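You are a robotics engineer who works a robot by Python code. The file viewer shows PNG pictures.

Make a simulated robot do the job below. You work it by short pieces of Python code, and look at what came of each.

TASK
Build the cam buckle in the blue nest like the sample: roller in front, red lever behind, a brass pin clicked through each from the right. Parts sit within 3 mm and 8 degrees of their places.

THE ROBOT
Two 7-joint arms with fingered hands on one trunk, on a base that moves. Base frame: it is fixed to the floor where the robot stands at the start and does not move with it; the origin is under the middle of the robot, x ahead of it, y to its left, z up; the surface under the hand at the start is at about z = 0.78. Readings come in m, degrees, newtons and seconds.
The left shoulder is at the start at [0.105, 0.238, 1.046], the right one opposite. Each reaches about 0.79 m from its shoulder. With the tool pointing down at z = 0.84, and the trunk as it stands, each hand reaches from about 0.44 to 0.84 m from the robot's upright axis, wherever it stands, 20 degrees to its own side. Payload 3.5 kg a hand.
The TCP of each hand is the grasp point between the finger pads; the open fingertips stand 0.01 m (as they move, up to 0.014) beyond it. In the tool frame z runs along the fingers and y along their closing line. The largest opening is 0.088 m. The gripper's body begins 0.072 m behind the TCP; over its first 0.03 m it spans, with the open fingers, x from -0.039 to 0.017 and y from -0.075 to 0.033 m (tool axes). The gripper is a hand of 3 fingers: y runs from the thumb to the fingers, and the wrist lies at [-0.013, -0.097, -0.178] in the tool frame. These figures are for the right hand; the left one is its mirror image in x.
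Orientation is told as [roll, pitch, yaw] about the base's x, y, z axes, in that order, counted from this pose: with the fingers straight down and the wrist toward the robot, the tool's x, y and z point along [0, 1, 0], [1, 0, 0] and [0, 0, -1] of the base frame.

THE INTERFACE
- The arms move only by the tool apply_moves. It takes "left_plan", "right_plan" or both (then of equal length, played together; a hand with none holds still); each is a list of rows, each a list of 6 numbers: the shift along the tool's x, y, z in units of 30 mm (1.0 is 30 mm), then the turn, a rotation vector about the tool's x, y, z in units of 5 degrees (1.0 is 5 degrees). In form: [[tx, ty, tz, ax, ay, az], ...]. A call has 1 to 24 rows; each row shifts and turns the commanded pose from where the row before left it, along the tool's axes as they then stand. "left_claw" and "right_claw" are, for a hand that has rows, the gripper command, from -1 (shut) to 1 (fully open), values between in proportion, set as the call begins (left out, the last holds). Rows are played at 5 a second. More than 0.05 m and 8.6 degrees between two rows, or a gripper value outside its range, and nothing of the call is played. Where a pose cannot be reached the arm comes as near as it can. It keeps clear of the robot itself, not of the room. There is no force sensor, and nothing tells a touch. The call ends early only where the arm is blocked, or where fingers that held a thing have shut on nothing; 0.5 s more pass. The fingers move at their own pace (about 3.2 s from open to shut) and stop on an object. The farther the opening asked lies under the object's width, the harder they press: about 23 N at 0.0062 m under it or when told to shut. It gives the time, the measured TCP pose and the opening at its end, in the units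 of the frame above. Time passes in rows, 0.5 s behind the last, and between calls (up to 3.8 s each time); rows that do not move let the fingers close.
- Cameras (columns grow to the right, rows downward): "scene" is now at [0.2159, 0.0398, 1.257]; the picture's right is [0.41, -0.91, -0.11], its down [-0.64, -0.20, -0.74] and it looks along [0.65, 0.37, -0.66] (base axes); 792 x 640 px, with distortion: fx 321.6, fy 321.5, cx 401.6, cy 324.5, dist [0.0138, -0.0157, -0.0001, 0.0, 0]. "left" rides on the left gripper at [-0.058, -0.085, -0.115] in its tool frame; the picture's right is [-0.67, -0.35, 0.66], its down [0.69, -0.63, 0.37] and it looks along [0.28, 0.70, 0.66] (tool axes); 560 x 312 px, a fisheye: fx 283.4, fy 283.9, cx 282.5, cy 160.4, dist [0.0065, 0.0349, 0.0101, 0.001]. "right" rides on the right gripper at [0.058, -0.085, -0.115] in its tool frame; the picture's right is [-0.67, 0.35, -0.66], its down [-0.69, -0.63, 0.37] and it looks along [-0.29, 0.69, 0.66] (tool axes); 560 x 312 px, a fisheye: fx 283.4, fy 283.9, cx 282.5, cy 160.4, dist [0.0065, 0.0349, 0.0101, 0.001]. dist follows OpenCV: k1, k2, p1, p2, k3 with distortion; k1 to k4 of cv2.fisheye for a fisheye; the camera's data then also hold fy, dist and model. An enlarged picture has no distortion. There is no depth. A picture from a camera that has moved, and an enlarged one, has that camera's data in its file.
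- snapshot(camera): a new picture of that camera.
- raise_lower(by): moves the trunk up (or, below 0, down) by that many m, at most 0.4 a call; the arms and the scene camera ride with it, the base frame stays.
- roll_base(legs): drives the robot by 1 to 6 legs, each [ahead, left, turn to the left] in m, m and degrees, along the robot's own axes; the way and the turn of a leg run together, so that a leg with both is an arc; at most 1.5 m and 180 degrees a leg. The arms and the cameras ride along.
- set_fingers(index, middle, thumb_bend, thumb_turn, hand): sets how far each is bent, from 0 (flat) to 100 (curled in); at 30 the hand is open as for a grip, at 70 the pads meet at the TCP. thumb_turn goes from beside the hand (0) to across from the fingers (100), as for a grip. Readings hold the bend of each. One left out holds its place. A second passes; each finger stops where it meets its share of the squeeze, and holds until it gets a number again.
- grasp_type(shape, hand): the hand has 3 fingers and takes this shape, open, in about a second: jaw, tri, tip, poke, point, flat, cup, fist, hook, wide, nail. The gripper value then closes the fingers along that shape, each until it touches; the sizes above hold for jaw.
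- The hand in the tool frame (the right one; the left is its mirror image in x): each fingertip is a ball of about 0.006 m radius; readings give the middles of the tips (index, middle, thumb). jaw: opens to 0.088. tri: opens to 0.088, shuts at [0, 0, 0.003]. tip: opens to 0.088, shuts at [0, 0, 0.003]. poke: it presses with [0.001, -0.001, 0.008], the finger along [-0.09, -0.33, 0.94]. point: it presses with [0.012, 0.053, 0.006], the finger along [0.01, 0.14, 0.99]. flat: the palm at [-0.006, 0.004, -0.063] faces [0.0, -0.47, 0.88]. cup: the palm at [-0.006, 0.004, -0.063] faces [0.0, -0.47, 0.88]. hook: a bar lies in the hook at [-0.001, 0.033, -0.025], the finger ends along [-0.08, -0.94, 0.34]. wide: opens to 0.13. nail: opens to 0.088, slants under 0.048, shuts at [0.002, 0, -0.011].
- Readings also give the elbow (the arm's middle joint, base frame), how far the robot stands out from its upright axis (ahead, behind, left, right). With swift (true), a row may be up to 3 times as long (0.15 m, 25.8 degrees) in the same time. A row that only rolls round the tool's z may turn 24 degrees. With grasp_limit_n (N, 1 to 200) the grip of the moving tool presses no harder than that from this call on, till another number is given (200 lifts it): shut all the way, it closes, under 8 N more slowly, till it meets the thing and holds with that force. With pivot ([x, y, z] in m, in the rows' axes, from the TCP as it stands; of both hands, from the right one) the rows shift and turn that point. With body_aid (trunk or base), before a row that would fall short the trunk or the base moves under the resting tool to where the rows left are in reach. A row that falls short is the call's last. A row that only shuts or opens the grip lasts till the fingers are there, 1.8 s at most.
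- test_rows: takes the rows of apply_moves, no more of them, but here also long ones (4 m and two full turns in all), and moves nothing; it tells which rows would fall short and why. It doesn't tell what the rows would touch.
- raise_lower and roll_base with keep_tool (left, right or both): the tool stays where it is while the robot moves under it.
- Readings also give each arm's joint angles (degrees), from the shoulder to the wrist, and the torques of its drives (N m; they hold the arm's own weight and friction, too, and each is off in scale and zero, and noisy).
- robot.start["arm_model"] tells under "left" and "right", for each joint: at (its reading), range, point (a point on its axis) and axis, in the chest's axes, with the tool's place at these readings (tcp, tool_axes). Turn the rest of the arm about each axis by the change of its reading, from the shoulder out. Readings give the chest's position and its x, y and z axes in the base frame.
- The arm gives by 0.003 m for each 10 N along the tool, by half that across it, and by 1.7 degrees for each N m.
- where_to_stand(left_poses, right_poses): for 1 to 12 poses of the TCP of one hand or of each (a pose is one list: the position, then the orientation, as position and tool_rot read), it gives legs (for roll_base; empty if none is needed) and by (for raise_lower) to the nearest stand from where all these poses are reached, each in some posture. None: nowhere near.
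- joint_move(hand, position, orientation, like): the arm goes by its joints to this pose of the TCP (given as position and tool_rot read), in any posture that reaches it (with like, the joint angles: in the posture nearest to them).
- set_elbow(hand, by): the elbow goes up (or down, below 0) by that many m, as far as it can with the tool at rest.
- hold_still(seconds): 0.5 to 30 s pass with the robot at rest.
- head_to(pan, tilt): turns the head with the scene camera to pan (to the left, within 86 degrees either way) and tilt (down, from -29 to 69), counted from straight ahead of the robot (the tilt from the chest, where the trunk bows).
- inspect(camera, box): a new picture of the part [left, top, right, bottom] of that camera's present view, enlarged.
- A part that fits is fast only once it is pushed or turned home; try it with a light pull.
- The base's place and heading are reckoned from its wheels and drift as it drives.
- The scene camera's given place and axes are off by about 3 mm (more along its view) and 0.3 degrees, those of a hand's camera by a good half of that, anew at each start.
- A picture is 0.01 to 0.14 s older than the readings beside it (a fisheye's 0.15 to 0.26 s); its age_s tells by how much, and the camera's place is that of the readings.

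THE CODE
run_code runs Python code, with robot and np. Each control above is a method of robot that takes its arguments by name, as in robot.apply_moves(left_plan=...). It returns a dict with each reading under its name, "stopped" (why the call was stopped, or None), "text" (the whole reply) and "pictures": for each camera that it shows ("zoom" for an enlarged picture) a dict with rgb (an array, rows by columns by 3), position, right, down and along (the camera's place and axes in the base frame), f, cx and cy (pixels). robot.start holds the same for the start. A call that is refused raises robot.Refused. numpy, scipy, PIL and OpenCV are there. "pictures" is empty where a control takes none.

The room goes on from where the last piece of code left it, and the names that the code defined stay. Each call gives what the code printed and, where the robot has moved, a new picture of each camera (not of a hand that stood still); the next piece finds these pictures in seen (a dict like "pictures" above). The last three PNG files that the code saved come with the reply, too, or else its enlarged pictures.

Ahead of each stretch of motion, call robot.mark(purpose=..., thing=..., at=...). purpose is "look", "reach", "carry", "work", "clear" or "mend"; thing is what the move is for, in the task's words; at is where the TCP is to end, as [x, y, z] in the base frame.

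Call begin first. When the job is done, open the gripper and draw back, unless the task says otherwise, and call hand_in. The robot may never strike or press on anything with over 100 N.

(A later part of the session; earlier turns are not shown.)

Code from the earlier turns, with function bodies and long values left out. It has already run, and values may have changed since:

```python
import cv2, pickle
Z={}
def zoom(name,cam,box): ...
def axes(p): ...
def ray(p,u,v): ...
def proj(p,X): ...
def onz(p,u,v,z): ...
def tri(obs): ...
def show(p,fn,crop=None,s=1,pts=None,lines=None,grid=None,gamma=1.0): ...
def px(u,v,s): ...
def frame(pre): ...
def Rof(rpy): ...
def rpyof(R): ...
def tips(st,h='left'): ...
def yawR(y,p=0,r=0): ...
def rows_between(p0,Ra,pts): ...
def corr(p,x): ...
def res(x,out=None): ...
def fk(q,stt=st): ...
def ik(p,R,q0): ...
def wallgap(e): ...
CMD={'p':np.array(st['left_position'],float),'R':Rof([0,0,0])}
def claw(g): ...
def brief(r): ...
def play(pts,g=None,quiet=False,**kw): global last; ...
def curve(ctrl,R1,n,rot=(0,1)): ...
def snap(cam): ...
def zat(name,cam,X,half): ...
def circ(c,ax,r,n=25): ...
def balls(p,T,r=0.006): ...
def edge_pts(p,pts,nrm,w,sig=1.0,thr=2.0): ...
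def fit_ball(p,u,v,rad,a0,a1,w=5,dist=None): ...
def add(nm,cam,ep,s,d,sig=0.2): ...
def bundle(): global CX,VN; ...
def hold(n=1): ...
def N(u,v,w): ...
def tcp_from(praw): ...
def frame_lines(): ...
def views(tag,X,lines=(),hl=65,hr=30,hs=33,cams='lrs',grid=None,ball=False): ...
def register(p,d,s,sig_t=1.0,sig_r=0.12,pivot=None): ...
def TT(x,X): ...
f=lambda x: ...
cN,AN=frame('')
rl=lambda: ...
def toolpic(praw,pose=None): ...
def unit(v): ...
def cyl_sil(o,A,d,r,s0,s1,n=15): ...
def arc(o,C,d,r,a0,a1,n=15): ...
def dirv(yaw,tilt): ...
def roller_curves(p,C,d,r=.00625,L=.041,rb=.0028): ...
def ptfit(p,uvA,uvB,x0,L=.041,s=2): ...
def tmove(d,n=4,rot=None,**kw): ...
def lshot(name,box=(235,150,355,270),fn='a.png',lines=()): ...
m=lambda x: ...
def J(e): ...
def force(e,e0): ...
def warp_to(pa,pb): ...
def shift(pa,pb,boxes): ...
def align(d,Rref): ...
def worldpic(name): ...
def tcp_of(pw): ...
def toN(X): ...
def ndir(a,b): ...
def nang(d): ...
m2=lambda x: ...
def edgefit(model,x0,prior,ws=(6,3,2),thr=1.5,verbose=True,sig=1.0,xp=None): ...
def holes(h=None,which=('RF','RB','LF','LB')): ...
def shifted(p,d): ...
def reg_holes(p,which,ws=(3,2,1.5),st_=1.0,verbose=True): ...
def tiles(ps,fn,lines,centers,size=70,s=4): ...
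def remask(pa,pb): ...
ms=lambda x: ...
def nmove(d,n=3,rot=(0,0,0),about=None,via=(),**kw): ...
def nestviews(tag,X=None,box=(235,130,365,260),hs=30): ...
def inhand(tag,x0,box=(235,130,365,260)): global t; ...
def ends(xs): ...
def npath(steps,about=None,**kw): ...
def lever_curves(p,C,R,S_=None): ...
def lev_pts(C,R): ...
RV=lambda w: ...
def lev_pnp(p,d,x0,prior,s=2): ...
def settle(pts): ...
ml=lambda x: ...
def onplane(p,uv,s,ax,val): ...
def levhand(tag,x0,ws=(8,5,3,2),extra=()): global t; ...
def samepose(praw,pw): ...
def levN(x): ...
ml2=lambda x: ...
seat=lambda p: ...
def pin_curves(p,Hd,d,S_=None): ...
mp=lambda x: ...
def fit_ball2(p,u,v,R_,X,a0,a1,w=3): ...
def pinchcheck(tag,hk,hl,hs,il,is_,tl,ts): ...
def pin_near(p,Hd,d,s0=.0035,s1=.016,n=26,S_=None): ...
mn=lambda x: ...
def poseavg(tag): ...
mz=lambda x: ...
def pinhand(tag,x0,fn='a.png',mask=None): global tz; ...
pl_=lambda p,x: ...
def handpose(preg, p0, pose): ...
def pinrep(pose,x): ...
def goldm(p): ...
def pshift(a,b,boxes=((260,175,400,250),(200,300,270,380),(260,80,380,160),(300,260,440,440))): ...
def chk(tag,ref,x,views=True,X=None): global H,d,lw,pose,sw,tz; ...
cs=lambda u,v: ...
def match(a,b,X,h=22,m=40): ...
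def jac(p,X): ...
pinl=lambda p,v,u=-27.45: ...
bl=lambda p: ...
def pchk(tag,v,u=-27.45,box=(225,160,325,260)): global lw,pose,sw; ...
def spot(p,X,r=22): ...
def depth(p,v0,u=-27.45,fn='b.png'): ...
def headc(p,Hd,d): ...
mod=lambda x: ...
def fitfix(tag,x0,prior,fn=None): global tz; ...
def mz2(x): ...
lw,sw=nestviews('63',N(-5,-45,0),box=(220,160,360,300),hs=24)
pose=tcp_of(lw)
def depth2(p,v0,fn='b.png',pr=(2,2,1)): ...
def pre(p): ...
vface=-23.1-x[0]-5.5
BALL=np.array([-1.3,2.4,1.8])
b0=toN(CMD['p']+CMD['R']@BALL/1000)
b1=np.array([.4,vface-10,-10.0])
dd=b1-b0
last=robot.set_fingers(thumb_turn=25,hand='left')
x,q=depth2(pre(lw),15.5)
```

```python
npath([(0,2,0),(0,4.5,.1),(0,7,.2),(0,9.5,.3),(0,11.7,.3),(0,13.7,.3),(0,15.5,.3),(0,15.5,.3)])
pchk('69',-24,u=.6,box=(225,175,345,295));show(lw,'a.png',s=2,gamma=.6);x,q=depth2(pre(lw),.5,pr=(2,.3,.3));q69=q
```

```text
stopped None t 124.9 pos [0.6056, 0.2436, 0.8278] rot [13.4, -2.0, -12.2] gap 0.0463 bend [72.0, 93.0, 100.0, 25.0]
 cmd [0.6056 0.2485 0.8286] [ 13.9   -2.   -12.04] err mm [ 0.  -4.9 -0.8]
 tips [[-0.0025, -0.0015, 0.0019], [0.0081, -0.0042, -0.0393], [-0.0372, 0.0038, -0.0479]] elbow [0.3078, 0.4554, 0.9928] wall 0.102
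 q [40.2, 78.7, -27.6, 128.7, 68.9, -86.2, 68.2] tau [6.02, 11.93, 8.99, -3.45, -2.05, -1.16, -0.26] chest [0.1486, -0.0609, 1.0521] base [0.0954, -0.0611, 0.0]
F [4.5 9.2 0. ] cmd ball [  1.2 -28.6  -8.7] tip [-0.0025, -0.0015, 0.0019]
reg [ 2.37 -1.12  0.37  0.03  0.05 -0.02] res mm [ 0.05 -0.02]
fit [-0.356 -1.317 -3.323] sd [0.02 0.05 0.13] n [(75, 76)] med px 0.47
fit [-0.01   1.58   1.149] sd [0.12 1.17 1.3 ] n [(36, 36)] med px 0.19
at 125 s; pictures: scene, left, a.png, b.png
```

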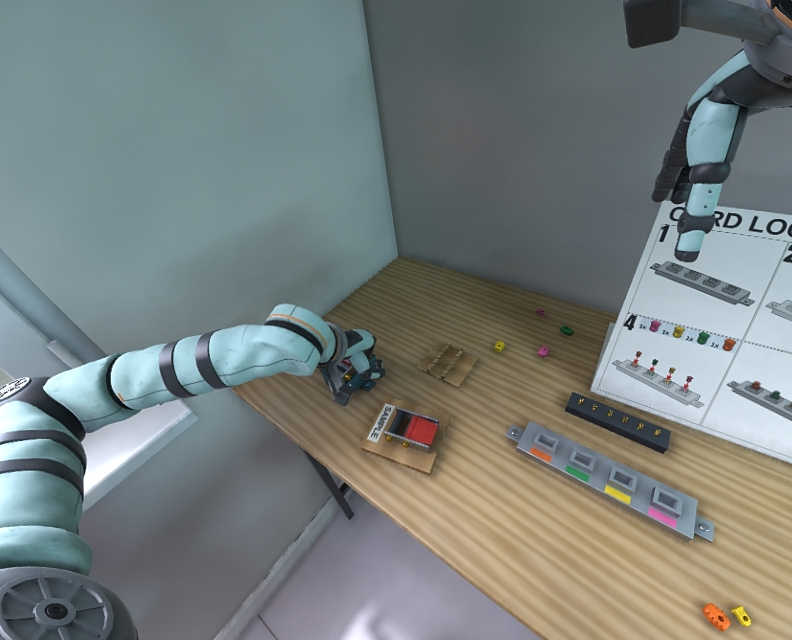

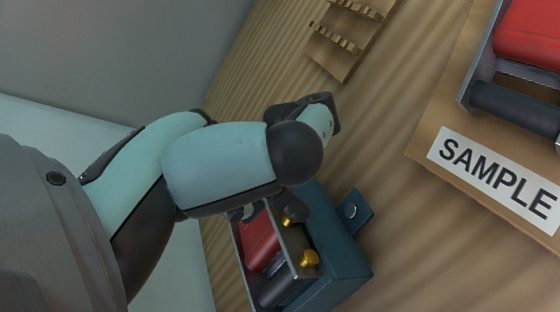

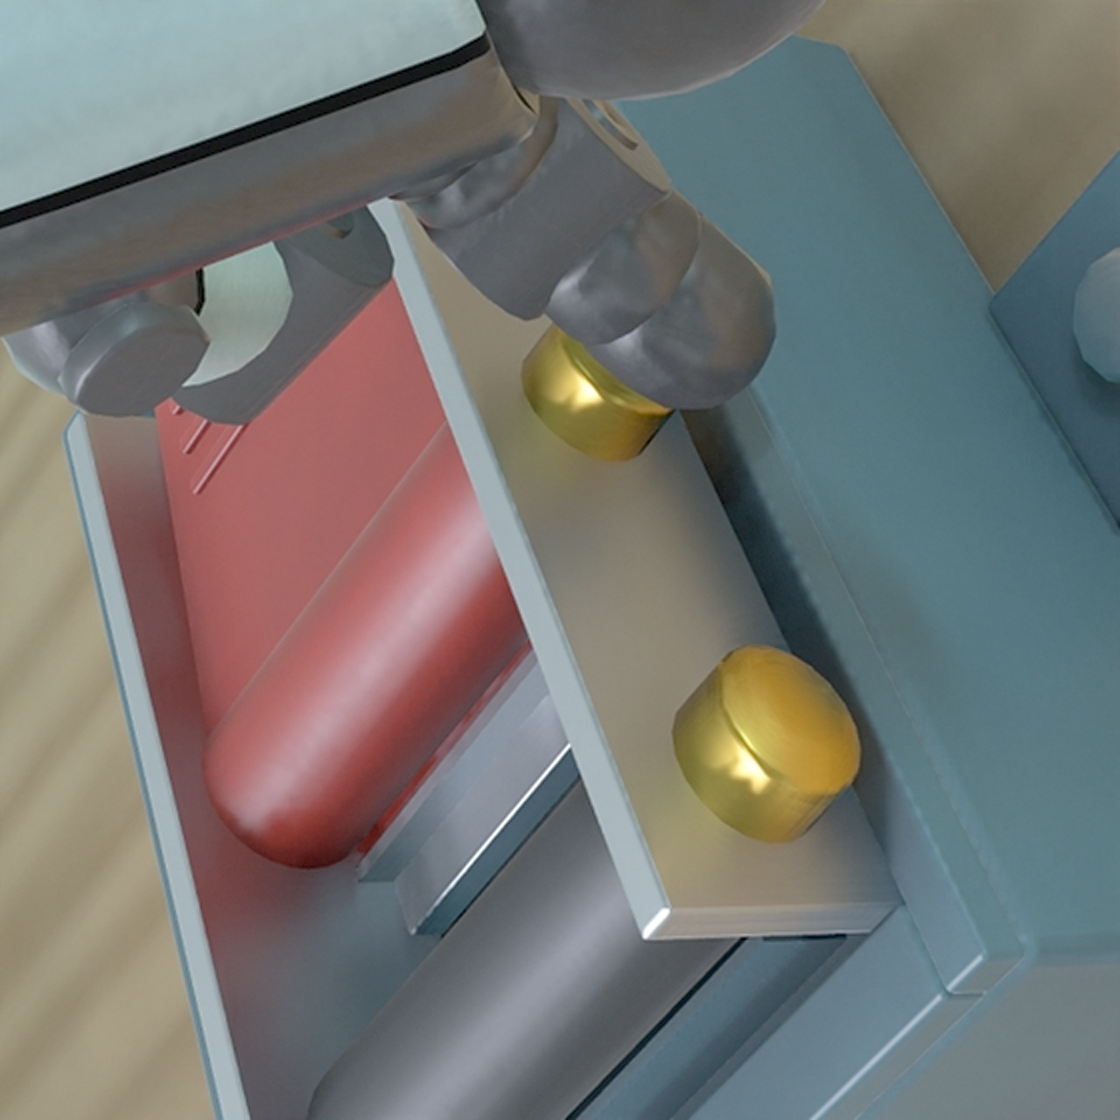

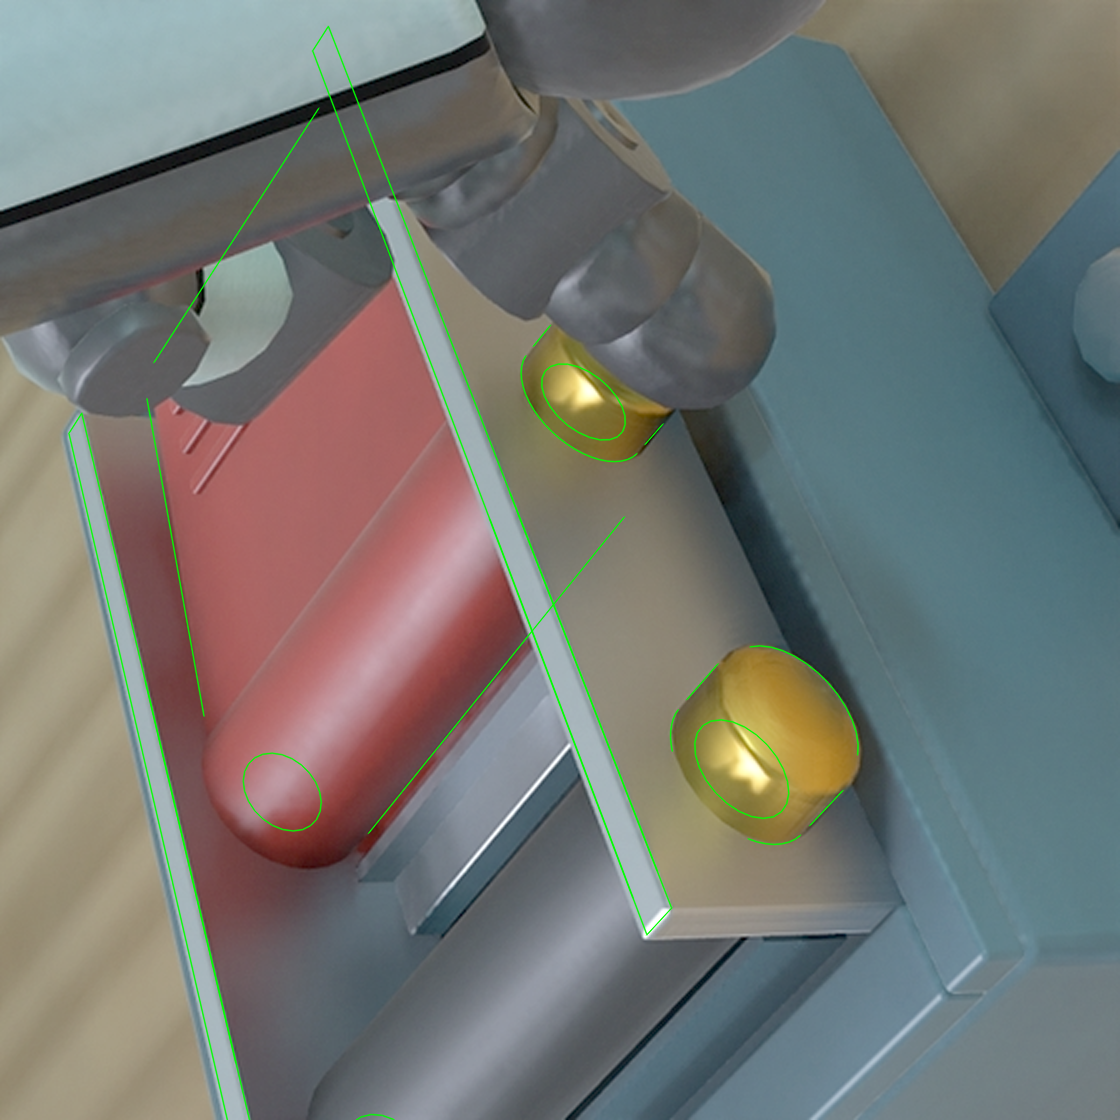

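```python
npath([(0,1.7,0),(0,3.4,0),(0,3.4,0)])
pchk('70',-24,u=.6,box=(225,175,345,295));x,q=depth2(pre(lw),.0,pr=(2,.3,.3))
print('head',match(q69,q,N(-2,-25,-8.5),18,14),'front head',match(q69,q,N(-28.5,-26,-9),30,14),'corner',match(q69,q,N(-36.1,-22.5,0),16,14))
# compare with the sample from an earlier picture
ls=toolpic(Z['l39b_raw'])
uv=np.array([px(*a,2) for a in [(49,734),(61,744),(444,219),(463,220),(332,952),(355,970),(938,261),(980,264)]])
XX=np.array([[-36.2,23.8,0],[-36.2,21.2,0],[36.2,23.8,0],[36.2,21.2,0],[-36.2,-21.2,0],[-36.2,-23.8,0],[36.2,-21.2,0],[36.2,-23.8,0]])
K=np.array([[ls['f'],0,ls['cx']],[0,ls['f'],ls['cy']],[0,0,1.]])
ok,rv,tv=cv2.solvePnP(XX/1000,uv,K,None);Rc=cv2.Rodrigues(rv)[0]
s2=dict(ls);s2['position']=N(0,0,0)+AN@(-Rc.T@tv.ravel());s2['right'],s2['down'],s2['along']=(AN@Rc.T).T
show(s2,'c.png',s=2,gamma=.7,lines=frame_lines()[:2]+headc(s2,N(-27.45,-23.8,-9.5),ndir(0,0))+headc(s2,N(.6,-23.8,-9.5),ndir(0,0))+seat(s2))
```

```text
stopped None t 125.8 pos [0.6058, 0.2441, 0.8279] rot [13.2, -1.9, -12.3] gap 0.046 bend [72.0, 93.0, 100.0, 25.0]
 cmd [0.6063 0.2518 0.8286] [ 13.9   -2.   -12.04] err mm [-0.5 -7.7 -0.7]
 tips [[-0.0025, -0.0015, 0.0019], [0.0081, -0.0042, -0.0393], [-0.0372, 0.0038, -0.0479]] elbow [0.3042, 0.4572, 0.9904] wall 0.101
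 q [39.1, 78.3, -26.1, 128.4, 69.2, -86.0, 67.3] tau [5.38, 14.59, 9.86, -5.92, -3.16, -2.3, -0.5] chest [0.1491, -0.0628, 1.0527] base [0.0954, -0.0612, 0.0]
F [ 5.5 16.2  0.4] cmd ball [  1.2 -25.2  -8.7] tip [-0.0025, -0.0015, 0.0019]
reg [ 2.56 -1.93  0.69  0.05  0.06 -0.03] res mm [ 0.05 -0.04]
fit [-0.271 -1.574 -3.649] sd [0.02 0.05 0.13] n [(71, 76)] med px 0.43
fit [-0.066  0.069  0.131] sd [0.03 0.28 0.31] n [(35, 36)] med px 0.26
head (array([-0.9471,  0.0176]), np.float32(0.99416417)) front head (array([ 0.107, -0.421]), np.float32(0.98941684)) corner (array([0.1085, 0.1934]), np.float32(0.98168916))
at 126 s; pictures: scene, b.png, c.png
```

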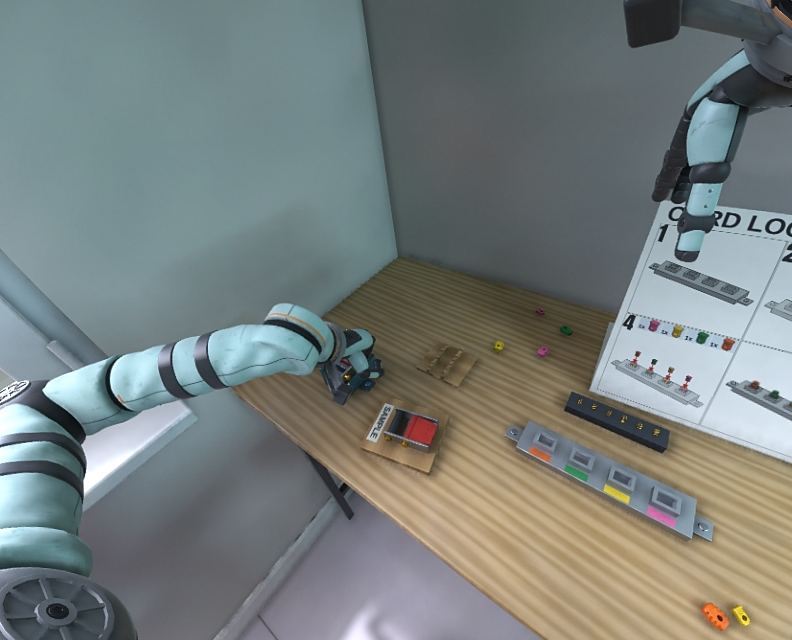

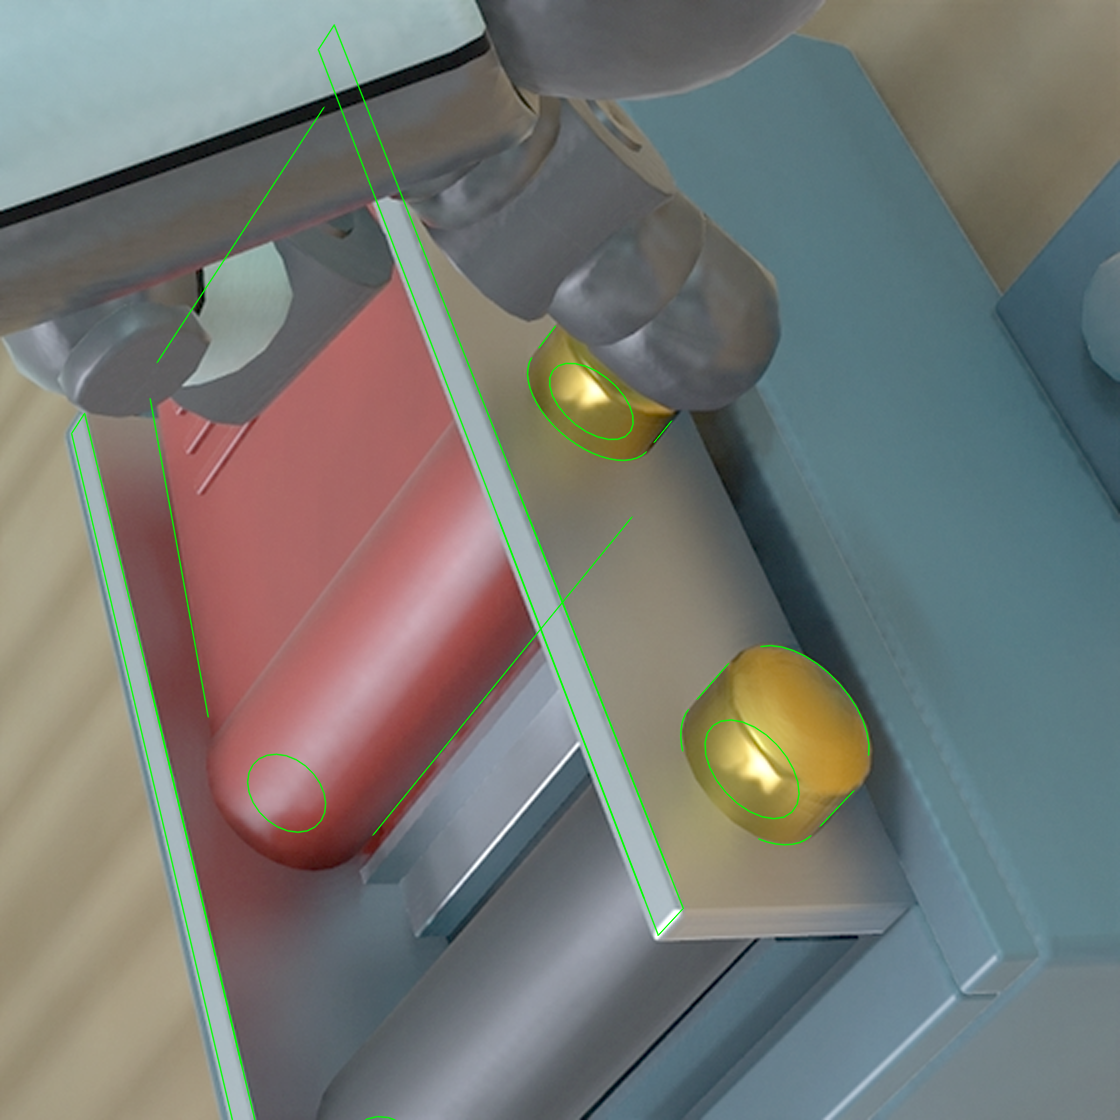

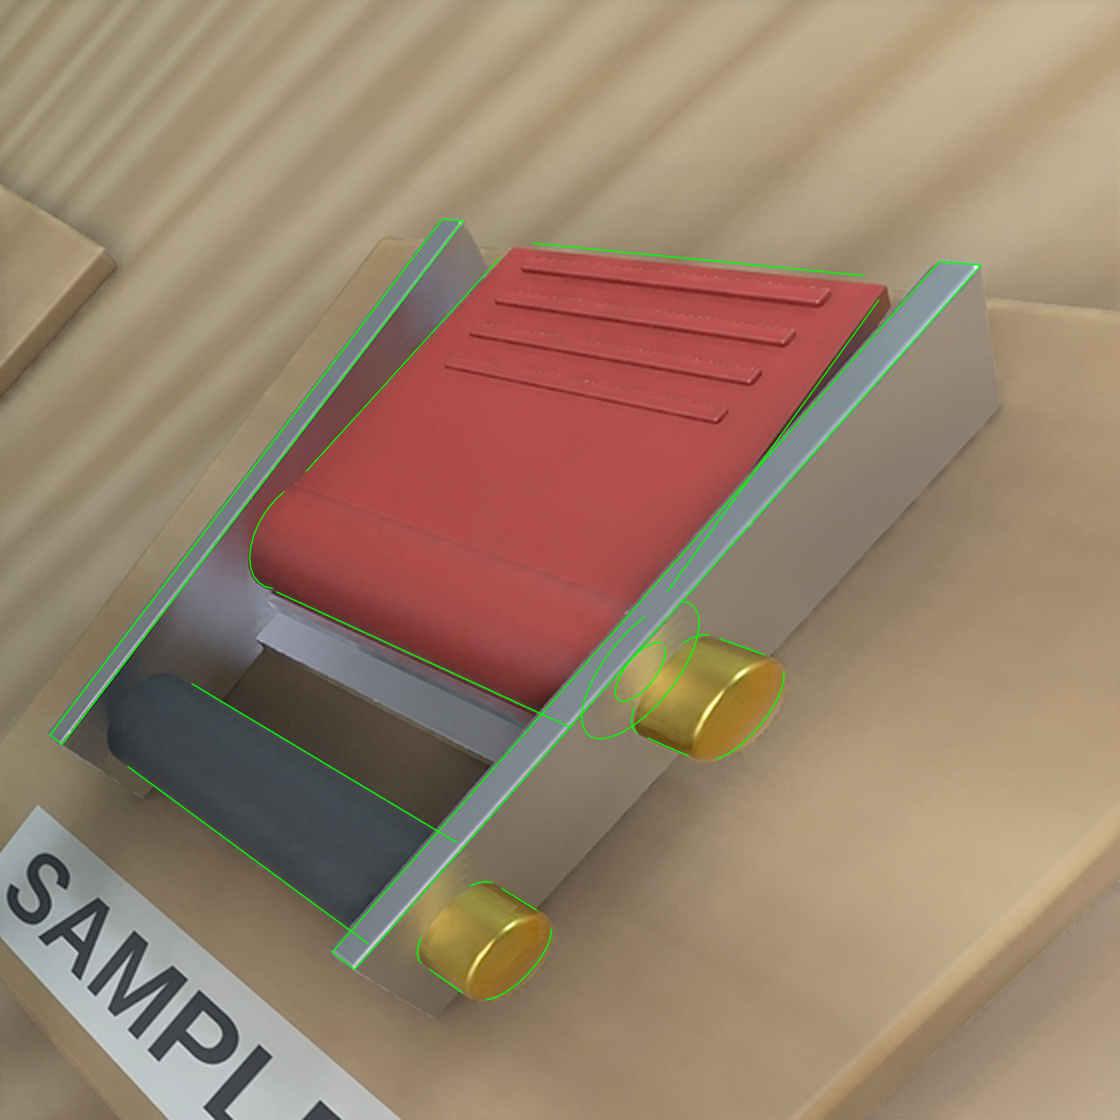

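```python
BALL=np.array([-2.0,0,2.0])
def ballpath(way,**kw):
    b0=toN(CMD['p']+CMD['R']@BALL/1000);return npath([tuple(np.array(w)-b0) for w in way],**kw)
print(toN(CMD['p']+CMD['R']@BALL/1000))
robot.mark(purpose='work',thing='brass pin',at=[float(a) for a in N(8.5,-33,-7.5)-CMD['R']@BALL/1000])
ballpath([(-1.2,-30,-9),(-.8,-35,-8.8),(3,-37.5,-8.3),(9,-36.5,-7.8),(13,-33,-7.5),(13,-30.2,-7.5),(13,-30.2,-7.5)])
pchk('71',-24,u=.6,box=(230,180,350,300));x,q=depth2(pre(lw),.0,pr=(2,.3,.3))
pq=handpose(pre(lw),lw,pose);B=pq[0]+pq[1]@BALL/1000;print('ball',toN(B),toN(pose[0]+pose[1]@BALL/1000))
show(lw,'a.png',s=2,gamma=.6,lines=balls(lw,[pose[0]+pose[1]@BALL/1000],.0054))
show(sw,'c.png',s=1.5,gamma=.6,lines=frame_lines()+balls(sw,[pose[0]+pose[1]@BALL/1000],.0054))
```

```text
[ -1.1834 -25.8612  -9.1458]
stopped None t 127.4 pos [0.6177, 0.2449, 0.8279] rot [13.8, -2.0, -12.2] gap 0.0468 bend [71.0, 93.0, 100.0, 25.0]
 cmd [0.6192 0.2446 0.8303] [ 13.9   -2.   -12.04] err mm [-1.5  0.3 -2.4]
 tips [[-0.0022, 0.0004, 0.0028], [0.0081, -0.0042, -0.0393], [-0.0372, 0.0038, -0.0479]] elbow [0.3176, 0.4518, 0.9841] wall 0.103
 q [42.1, 76.1, -27.6, 125.9, 69.5, -88.1, 66.5] tau [6.41, 8.23, 7.49, 0.89, -0.43, 0.22, 0.05] chest [0.1494, -0.0598, 1.0519] base [0.0954, -0.0611, 0.0]
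F [ 0.2 -0.3  0.7] cmd ball [ 13.  -30.2  -7.5] tip [-0.0022, 0.0004, 0.0028]
reg [ 1.15  0.09 -0.18 -0.    0.02 -0.01] res mm [0.02 0.  ]
fit [-0.329 -0.418 -0.94 ] sd [0.02 0.06 0.12] n [(74, 76)] med px 0.62
fit [-0.048  0.434  1.62 ] sd [0.11 0.94 1.26] n [(35, 36)] med px 0.21
reg [ 1.15  0.09 -0.18 -0.    0.02 -0.01] res mm [0.02 0.  ]
ball [ 11.8835 -30.9049  -9.1288] [ 12.4661 -30.2936  -8.2245]
at 127 s; pictures: scene, right, left, b.png, a.png, c.png
```

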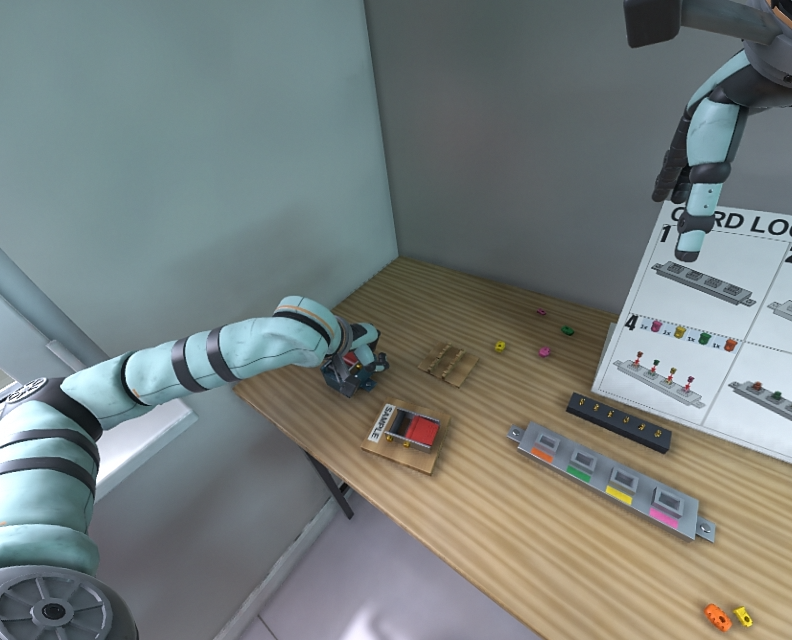

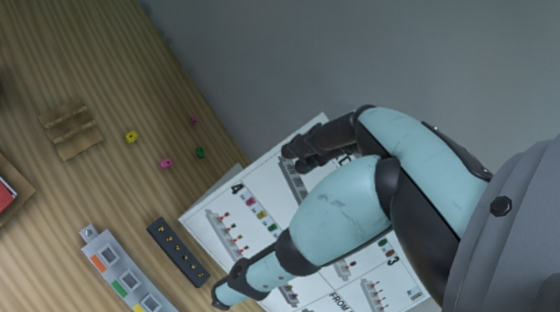

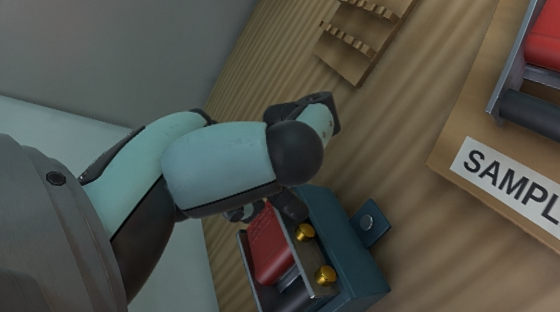

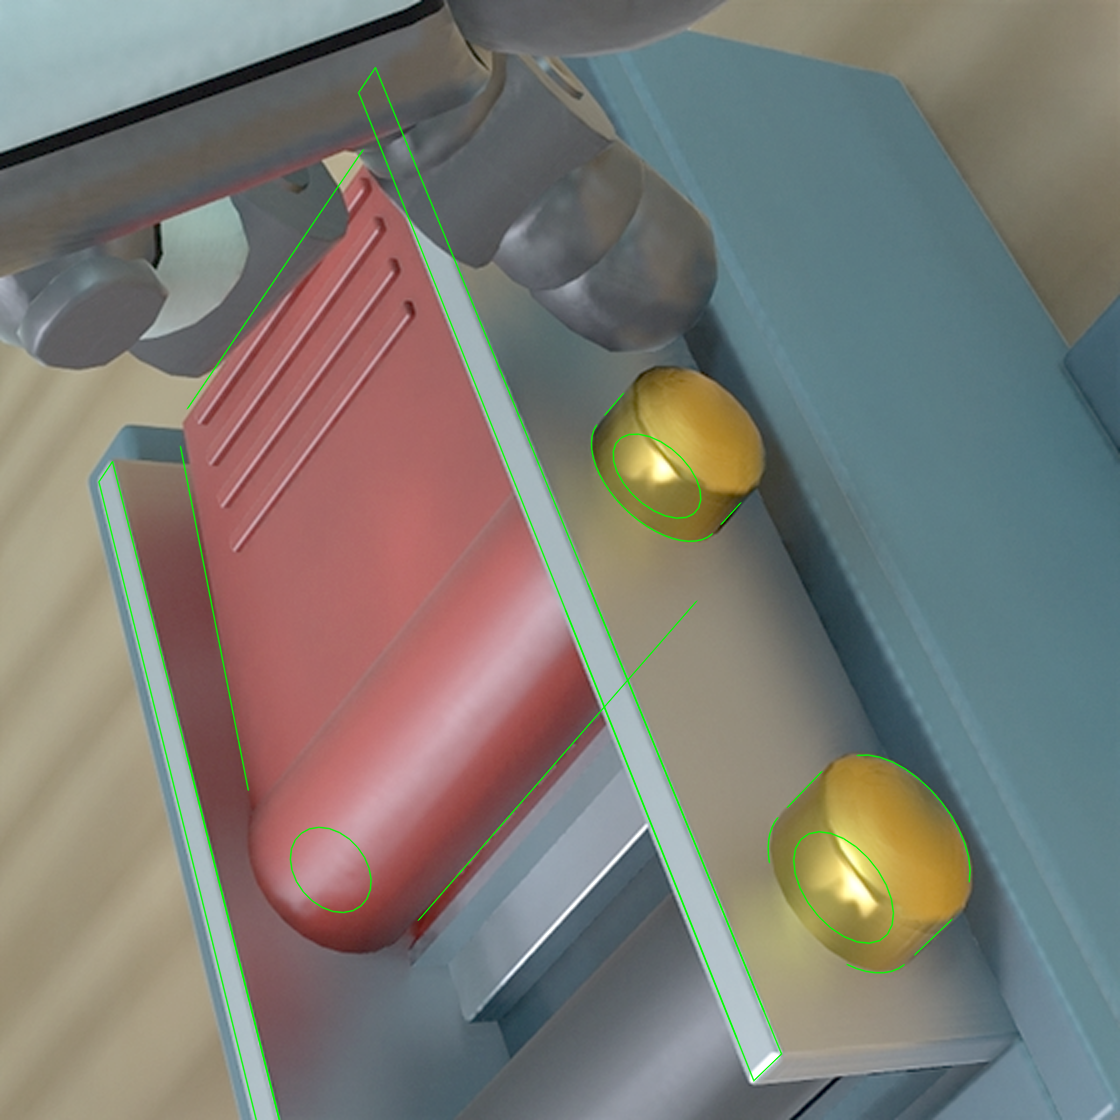

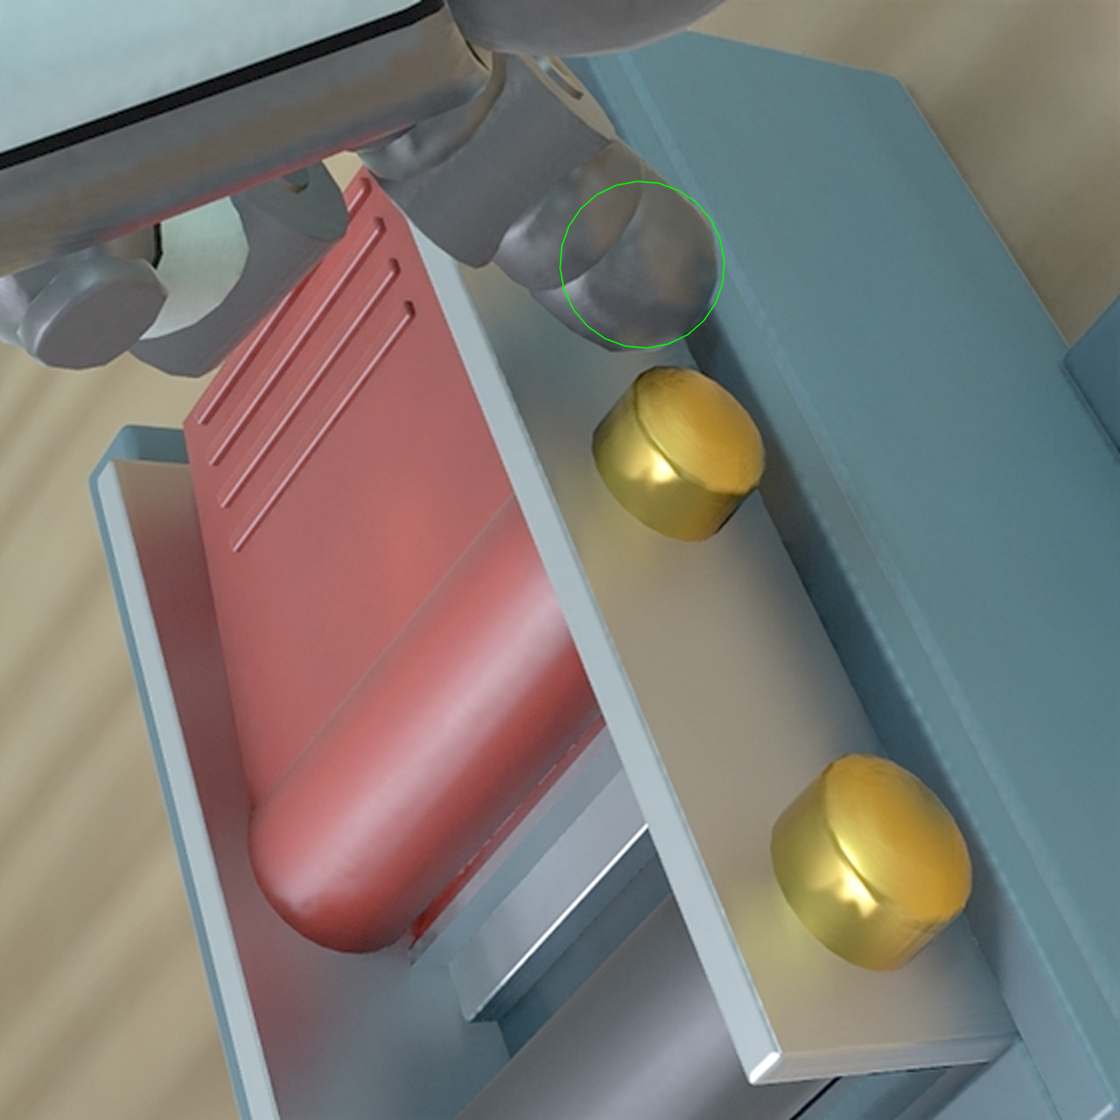

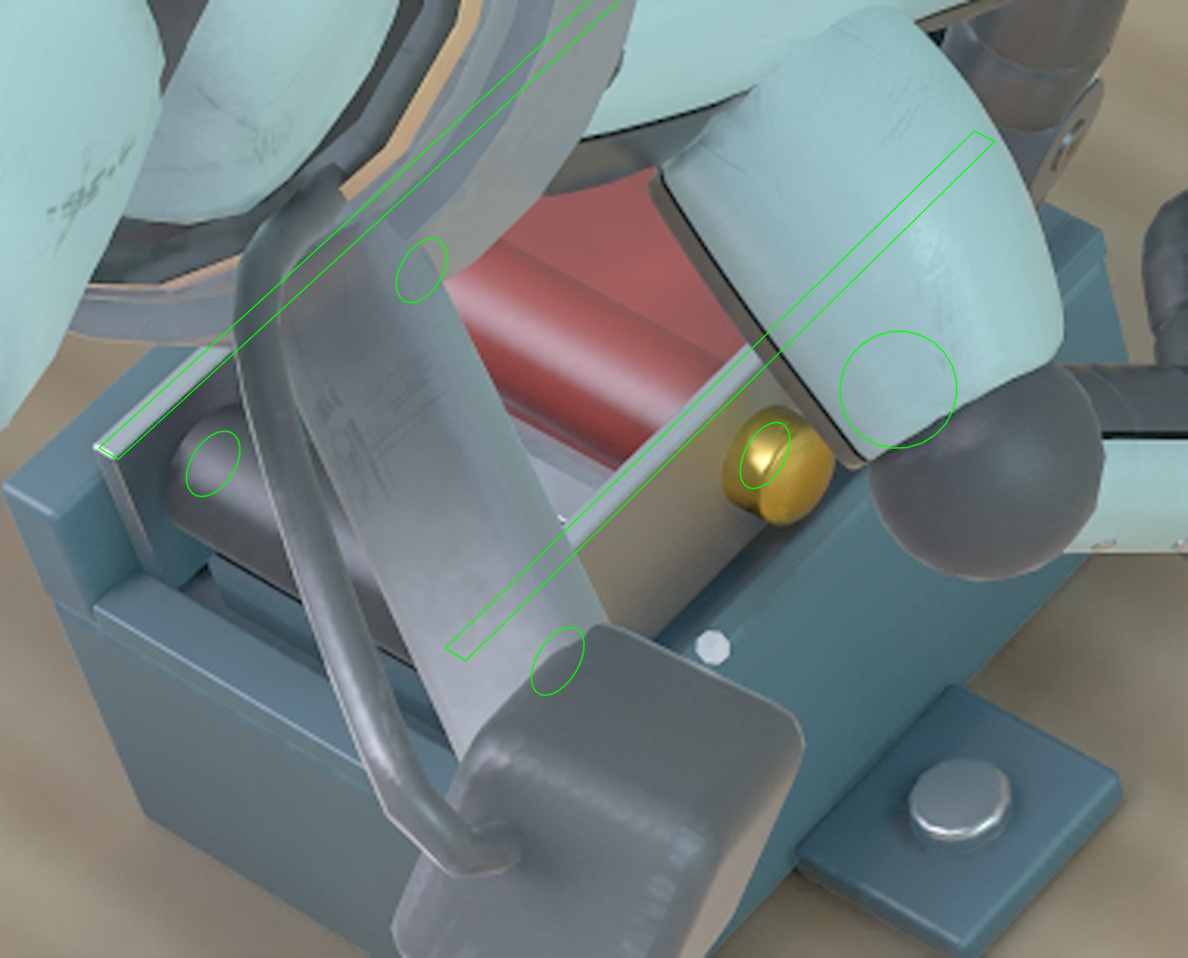

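```python
e0=last;q71=q
npath([(-1,1.3,0),(-2.7,1.5,0),(-4.3,1.5,0),(-4.5,.3,0),(-4.7,-.8,0),(-4.9,-1.8,0),(-4.9,-1.8,0)])
pchk('72',-24,u=.6,box=(230,180,350,300));show(lw,'a.png',s=2,gamma=.6);x,q=depth2(pre(lw),.0,pr=(2,.3,.3))
show(sw,'c.png',s=1.5,gamma=.6,lines=frame_lines())
```

```text
stopped None t 129.1 pos [0.6134, 0.245, 0.8292] rot [13.8, -2.0, -12.2] gap 0.0474 bend [71.0, 93.0, 100.0, 25.0]
 cmd [0.6141 0.2438 0.8303] [ 13.9   -2.   -12.04] err mm [-0.7  1.2 -1.1]
 tips [[-0.0021, 0.0021, 0.0032], [0.0081, -0.0042, -0.0393], [-0.0372, 0.0038, -0.0479]] elbow [0.3138, 0.4484, 0.9854] wall 0.107
 q [41.6, 76.6, -27.4, 127.0, 69.5, -88.2, 67.4] tau [6.82, 7.46, 7.24, 0.96, -0.24, 0.13, 0.05] chest [0.1496, -0.0598, 1.0519] base [0.0954, -0.061, 0.0]
F [-1.3 -0.2  0.1] cmd ball [  8.1 -32.   -7.5] tip [-0.0021, 0.0021, 0.0032]
reg [ 0.84 -0.27  0.05  0.01  0.02 -0.01] res mm [ 0.02 -0.01]
fit [-0.291 -0.231 -0.651] sd [0.02 0.06 0.13] n [(74, 76)] med px 0.53
fit [0.008 0.862 1.62 ] sd [0.12 1.11 1.35] n [(35, 36)] med px 0.31
at 129 s; pictures: scene, left, a.png, b.png, c.png
```

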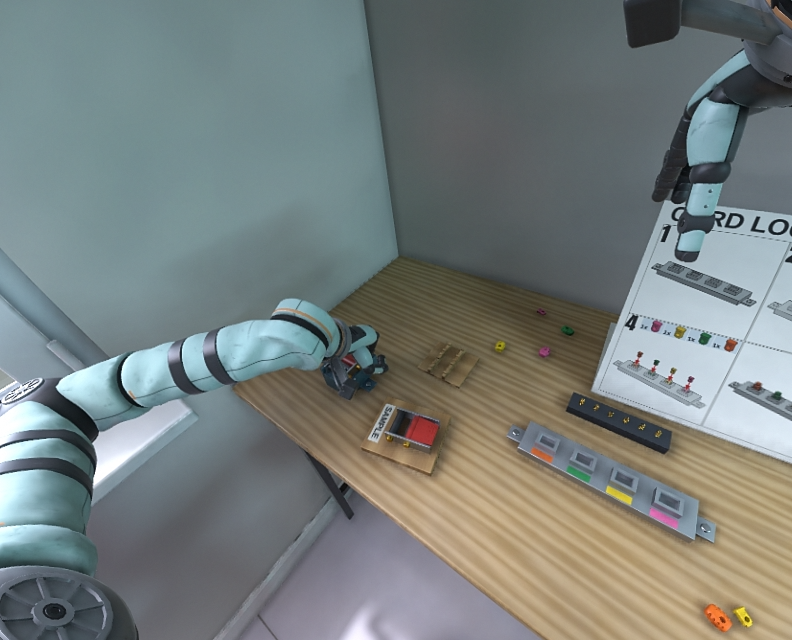

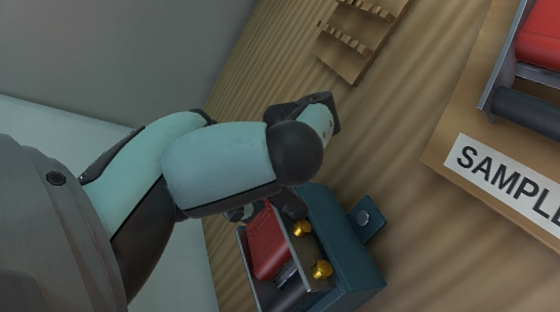

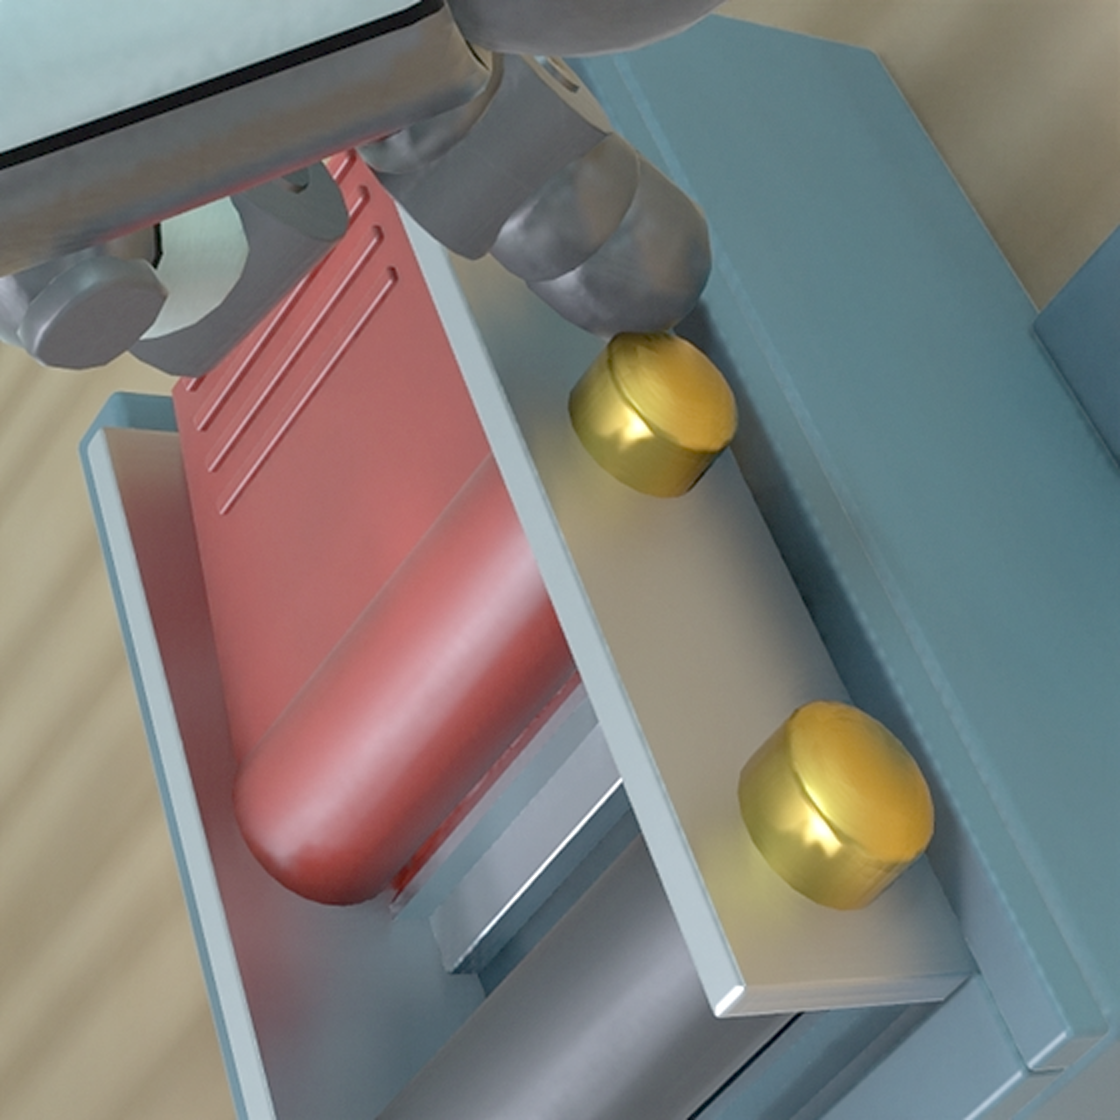

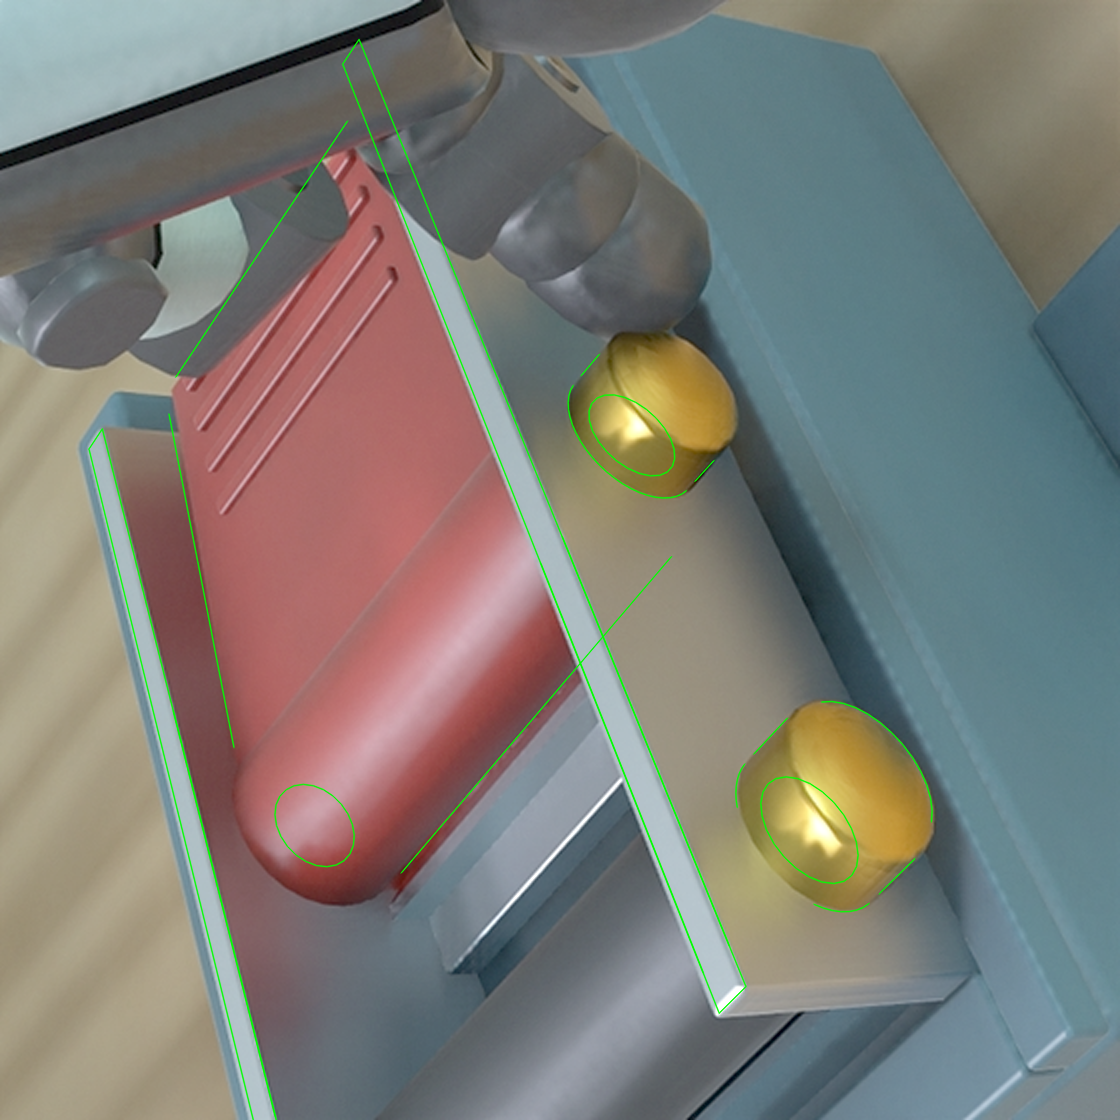

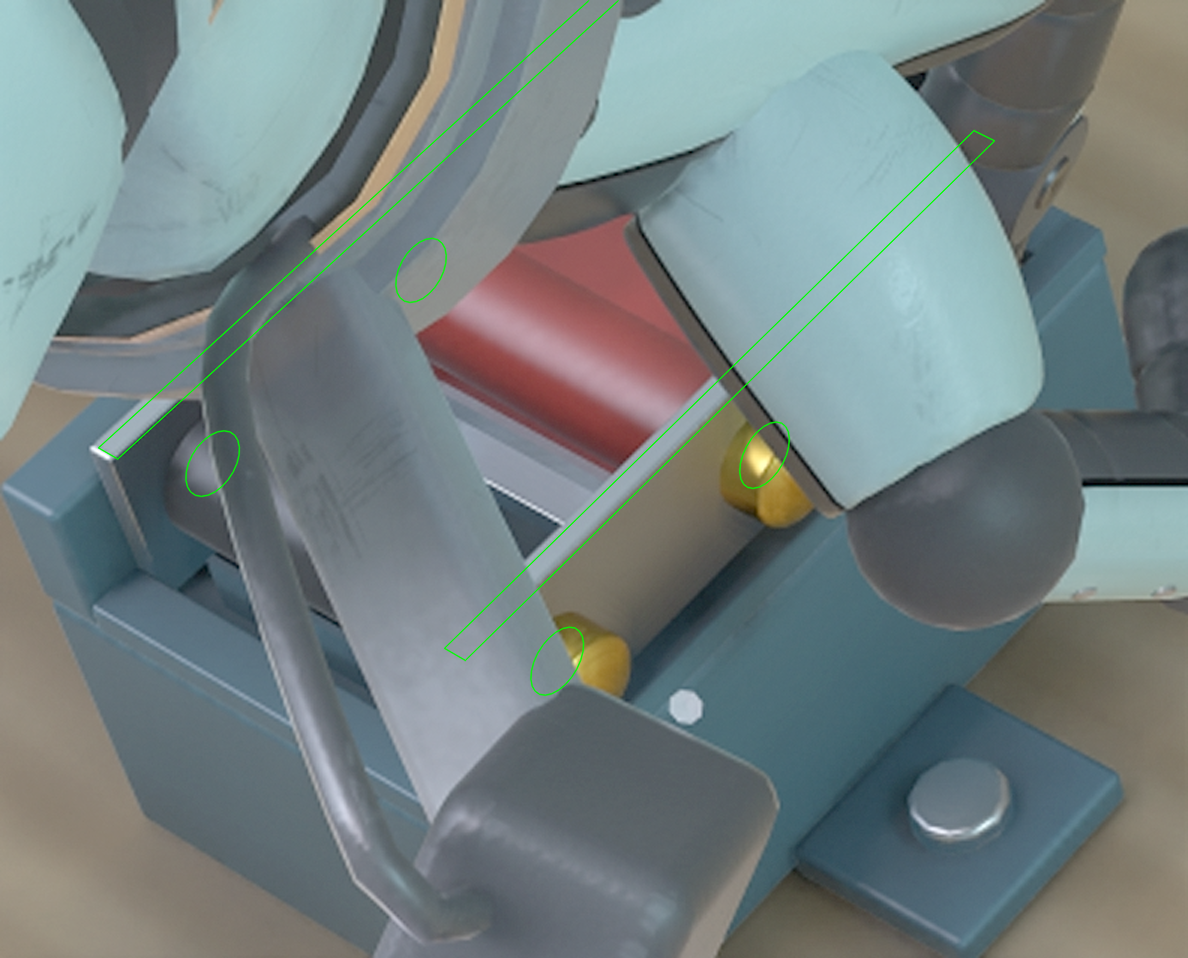

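```python
s72=sw
npath([(.5,2,0),(0,3.6,0),(-2.5,3.8,0),(-5,3.8,0),(-5.3,2.3,0),(-5.5,1,0),(-5.5,0.2,0),(-5.5,0.2,0)])
pchk('73',-24,u=.6,box=(230,180,350,300));show(lw,'a.png',s=2,gamma=.6);x,q=depth2(pre(lw),.0,pr=(2,.3,.3))
show(sw,'c.png',s=1.5,gamma=.6,lines=frame_lines())
```

```text
stopped None t 130.7 pos [0.6094, 0.2464, 0.8294] rot [13.8, -2.1, -12.1] gap 0.0482 bend [67.0, 93.0, 100.0, 25.0]
 cmd [0.6087 0.2452 0.8303] [ 13.9   -2.   -12.04] err mm [ 0.7  1.2 -0.9]
 tips [[-0.0012, 0.0056, 0.0041], [0.0081, -0.0042, -0.0393], [-0.0372, 0.0038, -0.0479]] elbow [0.3106, 0.4524, 0.9912] wall 0.104
 q [40.5, 77.7, -26.8, 128.0, 69.3, -87.6, 67.8] tau [5.53, 7.9, 5.85, 0.57, -0.01, -0.07, 0.02] chest [0.1499, -0.0602, 1.0519] base [0.0954, -0.061, 0.0]
F [-2.   0.7 -2.9] cmd ball [  2.6 -31.8  -7.5] tip [-0.0012, 0.0056, 0.0041]
reg [ 0.4  -0.56  0.22  0.01  0.01 -0.01] res mm [ 0.01 -0.01]
fit [-0.3   -0.313 -0.941] sd [0.02 0.05 0.13] n [(74, 76)] med px 0.5
fit [0.025 1.62  1.62 ] sd [0.57 4.57 5.36] n [(29, 36)] med px 1.26
at 131 s; pictures: scene, left, a.png, b.png, c.png
```

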